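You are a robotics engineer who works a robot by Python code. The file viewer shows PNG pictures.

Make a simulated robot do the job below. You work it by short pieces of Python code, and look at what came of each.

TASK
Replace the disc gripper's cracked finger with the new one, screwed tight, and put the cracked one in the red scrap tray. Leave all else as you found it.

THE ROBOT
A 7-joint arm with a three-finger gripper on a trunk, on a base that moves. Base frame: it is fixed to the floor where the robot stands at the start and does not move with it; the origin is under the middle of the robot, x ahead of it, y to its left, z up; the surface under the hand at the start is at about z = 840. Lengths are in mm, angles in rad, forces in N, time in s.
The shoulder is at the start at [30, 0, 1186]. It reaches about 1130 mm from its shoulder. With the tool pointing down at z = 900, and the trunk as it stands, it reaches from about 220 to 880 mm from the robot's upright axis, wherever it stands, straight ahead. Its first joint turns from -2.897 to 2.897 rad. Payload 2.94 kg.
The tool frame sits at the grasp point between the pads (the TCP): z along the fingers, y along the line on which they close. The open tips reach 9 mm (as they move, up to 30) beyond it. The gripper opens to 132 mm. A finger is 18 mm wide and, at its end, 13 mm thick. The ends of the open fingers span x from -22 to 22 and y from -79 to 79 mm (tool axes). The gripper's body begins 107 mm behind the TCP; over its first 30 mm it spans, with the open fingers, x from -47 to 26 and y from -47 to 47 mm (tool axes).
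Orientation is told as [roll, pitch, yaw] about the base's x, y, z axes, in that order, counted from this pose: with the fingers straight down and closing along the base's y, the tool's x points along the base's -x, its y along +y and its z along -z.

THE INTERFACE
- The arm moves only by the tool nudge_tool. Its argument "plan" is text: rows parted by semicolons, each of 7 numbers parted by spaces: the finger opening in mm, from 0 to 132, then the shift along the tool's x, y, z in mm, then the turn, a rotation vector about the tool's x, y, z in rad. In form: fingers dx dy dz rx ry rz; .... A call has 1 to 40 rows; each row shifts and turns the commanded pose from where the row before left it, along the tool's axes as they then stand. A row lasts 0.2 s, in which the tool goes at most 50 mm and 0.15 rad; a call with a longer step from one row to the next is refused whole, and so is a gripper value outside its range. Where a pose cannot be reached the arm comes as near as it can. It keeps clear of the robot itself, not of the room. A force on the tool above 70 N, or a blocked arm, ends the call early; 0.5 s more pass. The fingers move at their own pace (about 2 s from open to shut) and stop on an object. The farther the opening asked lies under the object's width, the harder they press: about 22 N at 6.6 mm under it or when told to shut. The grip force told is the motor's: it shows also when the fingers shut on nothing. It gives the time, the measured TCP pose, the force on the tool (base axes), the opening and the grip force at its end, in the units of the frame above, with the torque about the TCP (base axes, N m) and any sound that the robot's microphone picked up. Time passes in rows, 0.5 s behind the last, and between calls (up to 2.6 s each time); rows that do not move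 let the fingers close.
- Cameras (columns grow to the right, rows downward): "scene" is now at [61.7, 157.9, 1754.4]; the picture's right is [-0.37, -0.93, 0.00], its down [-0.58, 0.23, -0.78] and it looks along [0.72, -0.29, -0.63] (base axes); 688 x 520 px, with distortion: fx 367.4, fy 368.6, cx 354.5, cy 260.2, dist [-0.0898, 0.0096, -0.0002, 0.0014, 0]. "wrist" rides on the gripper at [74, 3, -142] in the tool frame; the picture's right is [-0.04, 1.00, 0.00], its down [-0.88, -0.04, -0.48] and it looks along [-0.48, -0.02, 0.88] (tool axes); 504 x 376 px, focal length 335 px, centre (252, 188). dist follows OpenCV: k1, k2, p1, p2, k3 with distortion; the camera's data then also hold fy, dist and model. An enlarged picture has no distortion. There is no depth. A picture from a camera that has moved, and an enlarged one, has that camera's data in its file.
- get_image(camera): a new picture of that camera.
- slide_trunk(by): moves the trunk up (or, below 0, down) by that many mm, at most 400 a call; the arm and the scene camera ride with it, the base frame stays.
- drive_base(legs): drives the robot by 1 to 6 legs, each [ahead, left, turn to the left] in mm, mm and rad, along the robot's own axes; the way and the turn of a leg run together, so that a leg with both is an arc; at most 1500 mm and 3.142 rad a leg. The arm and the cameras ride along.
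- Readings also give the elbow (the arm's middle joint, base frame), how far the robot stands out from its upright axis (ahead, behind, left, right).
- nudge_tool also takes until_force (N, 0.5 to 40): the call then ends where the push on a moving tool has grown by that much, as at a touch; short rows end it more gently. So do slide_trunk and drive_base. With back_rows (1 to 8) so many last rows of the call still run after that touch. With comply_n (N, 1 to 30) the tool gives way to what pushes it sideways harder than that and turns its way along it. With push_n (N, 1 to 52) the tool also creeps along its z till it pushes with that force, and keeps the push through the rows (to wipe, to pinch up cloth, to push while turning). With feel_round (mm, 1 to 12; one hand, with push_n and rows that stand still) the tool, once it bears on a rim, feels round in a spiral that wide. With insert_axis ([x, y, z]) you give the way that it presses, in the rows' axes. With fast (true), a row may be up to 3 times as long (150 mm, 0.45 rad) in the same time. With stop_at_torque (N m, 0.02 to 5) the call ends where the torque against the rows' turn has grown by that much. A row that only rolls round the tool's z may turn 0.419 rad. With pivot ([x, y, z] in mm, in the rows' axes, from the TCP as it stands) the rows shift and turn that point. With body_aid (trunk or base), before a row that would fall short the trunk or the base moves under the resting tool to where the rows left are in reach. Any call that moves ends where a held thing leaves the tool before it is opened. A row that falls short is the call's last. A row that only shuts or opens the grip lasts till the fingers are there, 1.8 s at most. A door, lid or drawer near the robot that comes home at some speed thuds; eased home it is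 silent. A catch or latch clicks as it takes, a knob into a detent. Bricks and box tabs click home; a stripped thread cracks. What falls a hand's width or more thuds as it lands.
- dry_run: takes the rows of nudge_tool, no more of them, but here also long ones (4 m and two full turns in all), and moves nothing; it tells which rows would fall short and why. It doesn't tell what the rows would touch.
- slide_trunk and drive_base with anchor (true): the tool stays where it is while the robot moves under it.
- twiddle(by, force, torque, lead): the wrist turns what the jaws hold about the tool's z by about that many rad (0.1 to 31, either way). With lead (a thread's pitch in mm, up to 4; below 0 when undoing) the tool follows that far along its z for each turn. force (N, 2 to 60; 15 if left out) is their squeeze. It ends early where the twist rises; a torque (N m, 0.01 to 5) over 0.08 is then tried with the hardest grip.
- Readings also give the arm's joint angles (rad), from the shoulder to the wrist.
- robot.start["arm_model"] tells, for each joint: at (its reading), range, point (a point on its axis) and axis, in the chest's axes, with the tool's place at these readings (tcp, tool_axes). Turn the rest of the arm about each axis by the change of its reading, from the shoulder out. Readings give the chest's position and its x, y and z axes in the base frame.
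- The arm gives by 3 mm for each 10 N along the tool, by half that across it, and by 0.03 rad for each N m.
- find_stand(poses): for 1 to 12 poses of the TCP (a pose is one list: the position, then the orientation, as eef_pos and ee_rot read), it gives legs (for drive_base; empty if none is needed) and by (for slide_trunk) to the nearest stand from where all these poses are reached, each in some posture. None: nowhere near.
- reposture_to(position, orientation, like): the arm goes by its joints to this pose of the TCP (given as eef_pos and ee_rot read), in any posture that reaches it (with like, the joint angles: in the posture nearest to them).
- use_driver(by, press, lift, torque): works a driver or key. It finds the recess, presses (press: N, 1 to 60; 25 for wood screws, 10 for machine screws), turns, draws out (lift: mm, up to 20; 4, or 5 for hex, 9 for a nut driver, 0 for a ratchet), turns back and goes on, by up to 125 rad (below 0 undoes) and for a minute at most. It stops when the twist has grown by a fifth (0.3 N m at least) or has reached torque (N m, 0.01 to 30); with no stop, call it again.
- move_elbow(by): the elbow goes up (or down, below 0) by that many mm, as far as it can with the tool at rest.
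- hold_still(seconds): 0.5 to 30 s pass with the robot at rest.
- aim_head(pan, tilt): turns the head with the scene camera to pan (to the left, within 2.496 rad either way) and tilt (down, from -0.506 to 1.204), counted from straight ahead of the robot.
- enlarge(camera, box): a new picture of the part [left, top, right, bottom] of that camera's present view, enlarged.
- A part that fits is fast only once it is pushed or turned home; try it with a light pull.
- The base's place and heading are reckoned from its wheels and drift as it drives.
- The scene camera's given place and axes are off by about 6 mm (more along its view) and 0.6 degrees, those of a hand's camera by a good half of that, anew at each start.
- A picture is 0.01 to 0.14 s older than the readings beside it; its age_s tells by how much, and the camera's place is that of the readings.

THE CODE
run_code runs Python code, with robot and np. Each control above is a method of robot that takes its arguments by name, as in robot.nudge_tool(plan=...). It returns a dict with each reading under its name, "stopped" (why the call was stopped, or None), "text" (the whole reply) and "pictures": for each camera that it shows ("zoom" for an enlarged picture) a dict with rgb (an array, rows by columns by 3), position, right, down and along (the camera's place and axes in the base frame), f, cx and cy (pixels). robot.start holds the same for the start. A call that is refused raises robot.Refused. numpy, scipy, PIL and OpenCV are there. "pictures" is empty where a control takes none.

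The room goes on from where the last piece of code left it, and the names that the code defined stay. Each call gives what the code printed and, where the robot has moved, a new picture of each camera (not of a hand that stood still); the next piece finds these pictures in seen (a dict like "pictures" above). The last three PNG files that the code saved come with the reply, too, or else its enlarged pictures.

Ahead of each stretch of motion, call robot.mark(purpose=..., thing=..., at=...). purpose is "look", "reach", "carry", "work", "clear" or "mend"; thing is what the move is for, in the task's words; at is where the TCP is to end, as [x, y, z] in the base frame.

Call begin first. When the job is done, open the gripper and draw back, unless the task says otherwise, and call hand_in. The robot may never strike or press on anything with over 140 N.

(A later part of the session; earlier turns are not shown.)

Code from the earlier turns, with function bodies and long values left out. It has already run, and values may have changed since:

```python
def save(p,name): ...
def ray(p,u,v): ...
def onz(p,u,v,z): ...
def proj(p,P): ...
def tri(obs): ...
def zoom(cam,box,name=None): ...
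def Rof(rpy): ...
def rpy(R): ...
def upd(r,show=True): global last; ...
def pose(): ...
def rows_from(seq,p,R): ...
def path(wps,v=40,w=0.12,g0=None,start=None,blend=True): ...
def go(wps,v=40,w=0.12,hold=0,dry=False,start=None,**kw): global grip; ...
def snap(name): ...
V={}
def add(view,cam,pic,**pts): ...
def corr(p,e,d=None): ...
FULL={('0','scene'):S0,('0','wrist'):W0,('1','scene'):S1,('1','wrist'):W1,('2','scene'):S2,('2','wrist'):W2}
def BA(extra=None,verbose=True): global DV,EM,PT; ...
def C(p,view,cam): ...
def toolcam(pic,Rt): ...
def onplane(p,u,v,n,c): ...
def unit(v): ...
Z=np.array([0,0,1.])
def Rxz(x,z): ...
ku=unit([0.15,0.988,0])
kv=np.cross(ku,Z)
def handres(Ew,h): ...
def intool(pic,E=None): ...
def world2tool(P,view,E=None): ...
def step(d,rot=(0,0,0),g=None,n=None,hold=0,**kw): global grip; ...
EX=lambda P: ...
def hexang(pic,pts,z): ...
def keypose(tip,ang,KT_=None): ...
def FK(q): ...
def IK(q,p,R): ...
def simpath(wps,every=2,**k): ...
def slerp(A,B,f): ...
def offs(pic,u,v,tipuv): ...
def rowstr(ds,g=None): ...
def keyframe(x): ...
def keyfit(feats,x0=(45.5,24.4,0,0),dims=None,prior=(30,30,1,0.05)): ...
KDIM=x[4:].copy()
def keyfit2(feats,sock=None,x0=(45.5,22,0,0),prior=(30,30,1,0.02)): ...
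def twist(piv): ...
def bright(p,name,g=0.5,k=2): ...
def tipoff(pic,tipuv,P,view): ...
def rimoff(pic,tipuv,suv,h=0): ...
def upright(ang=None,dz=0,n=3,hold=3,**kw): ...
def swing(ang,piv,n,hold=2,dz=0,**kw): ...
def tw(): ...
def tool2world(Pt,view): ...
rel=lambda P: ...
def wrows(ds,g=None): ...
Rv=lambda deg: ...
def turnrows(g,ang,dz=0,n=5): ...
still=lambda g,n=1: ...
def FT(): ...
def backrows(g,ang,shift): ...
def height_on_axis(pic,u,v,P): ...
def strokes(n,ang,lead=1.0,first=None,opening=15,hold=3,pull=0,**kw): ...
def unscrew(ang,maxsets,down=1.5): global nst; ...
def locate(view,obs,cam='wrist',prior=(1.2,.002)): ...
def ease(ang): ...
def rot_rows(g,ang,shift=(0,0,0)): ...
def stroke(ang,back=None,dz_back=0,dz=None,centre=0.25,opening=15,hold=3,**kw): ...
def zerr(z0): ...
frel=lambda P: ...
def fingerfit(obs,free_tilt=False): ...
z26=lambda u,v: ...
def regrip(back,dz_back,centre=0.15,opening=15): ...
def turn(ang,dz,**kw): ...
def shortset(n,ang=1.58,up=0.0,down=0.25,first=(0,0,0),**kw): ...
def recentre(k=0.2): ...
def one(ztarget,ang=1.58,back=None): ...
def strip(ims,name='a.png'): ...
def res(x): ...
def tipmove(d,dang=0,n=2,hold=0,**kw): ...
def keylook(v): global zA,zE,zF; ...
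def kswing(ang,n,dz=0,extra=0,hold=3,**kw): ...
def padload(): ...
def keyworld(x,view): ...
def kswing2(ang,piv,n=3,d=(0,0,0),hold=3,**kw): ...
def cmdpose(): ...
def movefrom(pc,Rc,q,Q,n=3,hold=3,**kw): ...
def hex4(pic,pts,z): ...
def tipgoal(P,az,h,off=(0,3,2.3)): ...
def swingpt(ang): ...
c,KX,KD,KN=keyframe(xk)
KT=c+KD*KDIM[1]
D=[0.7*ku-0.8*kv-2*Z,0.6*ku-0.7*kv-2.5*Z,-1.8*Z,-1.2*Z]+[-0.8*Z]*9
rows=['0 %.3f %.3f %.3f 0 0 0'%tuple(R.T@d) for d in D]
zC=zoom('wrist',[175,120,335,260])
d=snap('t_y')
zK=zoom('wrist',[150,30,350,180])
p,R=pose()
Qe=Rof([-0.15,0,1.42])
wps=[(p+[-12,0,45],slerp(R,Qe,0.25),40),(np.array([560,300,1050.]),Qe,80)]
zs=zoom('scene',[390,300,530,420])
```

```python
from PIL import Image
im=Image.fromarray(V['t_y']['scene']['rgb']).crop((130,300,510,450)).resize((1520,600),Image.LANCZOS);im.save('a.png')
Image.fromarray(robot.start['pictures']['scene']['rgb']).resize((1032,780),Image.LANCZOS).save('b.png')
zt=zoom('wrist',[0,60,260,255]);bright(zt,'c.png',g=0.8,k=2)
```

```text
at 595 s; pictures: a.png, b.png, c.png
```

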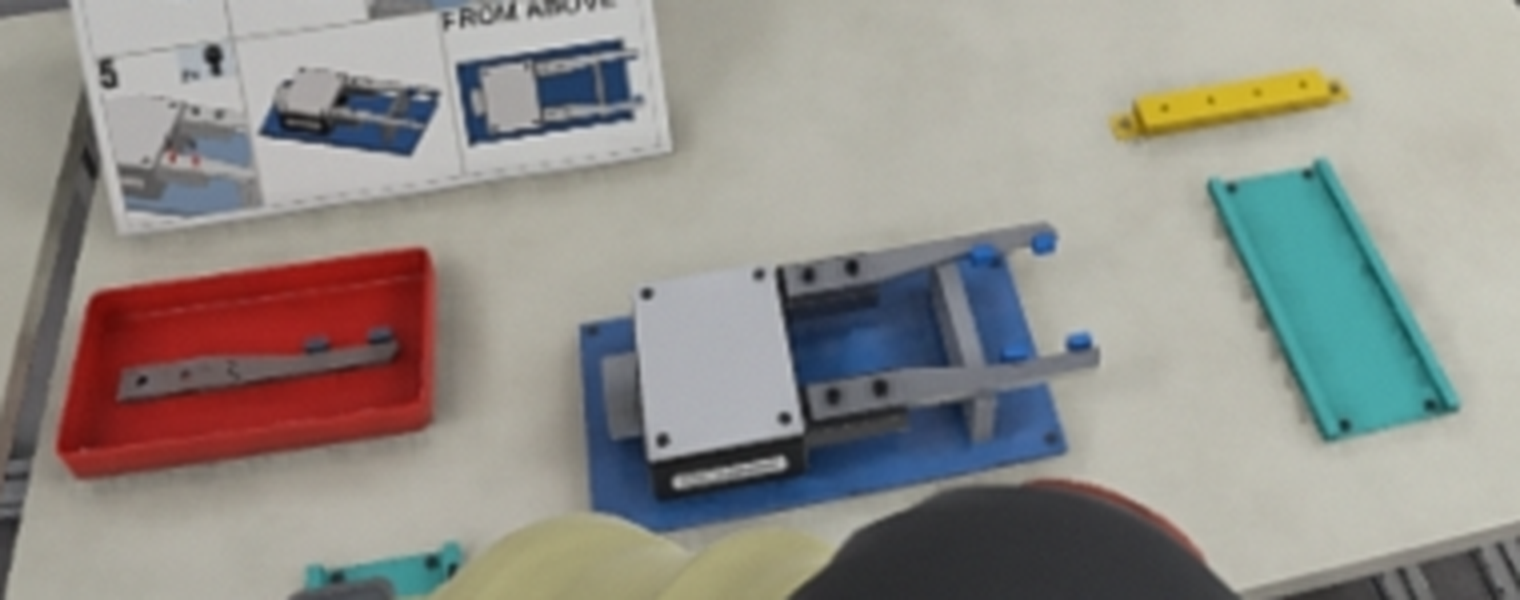

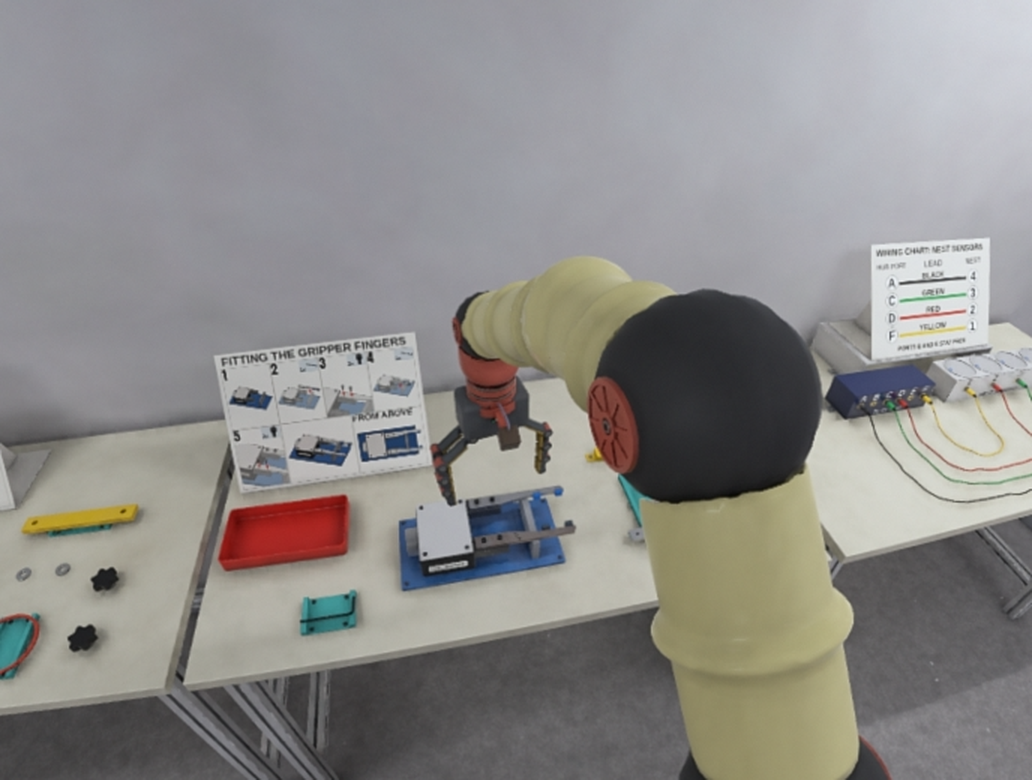

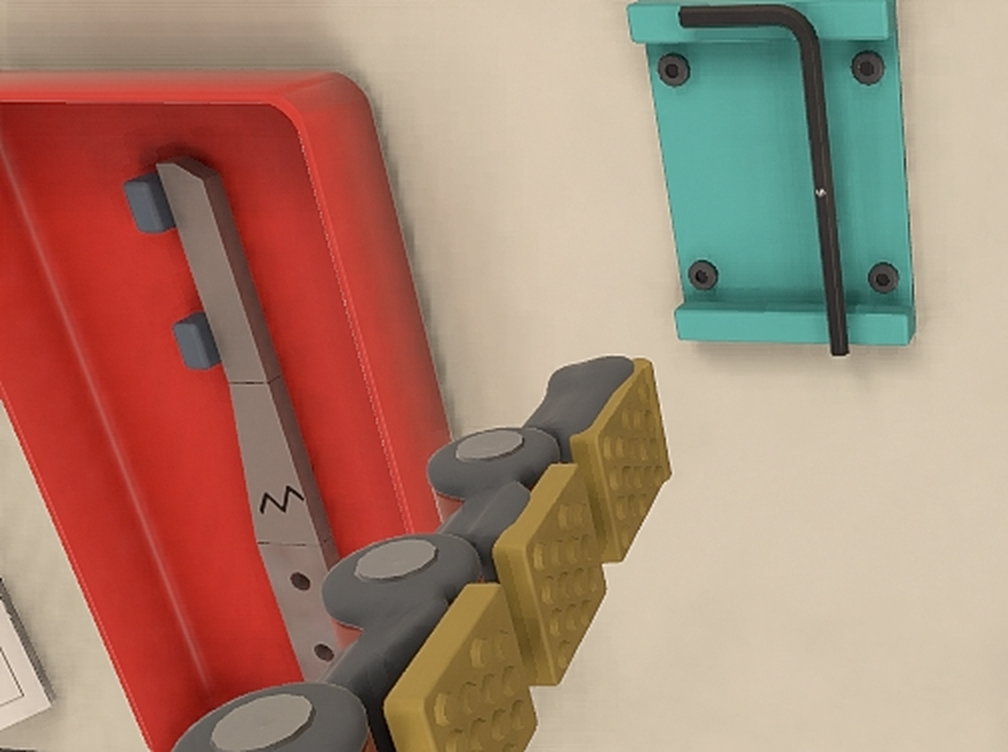

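Request:
hand_in()

```text
Handed in.
```

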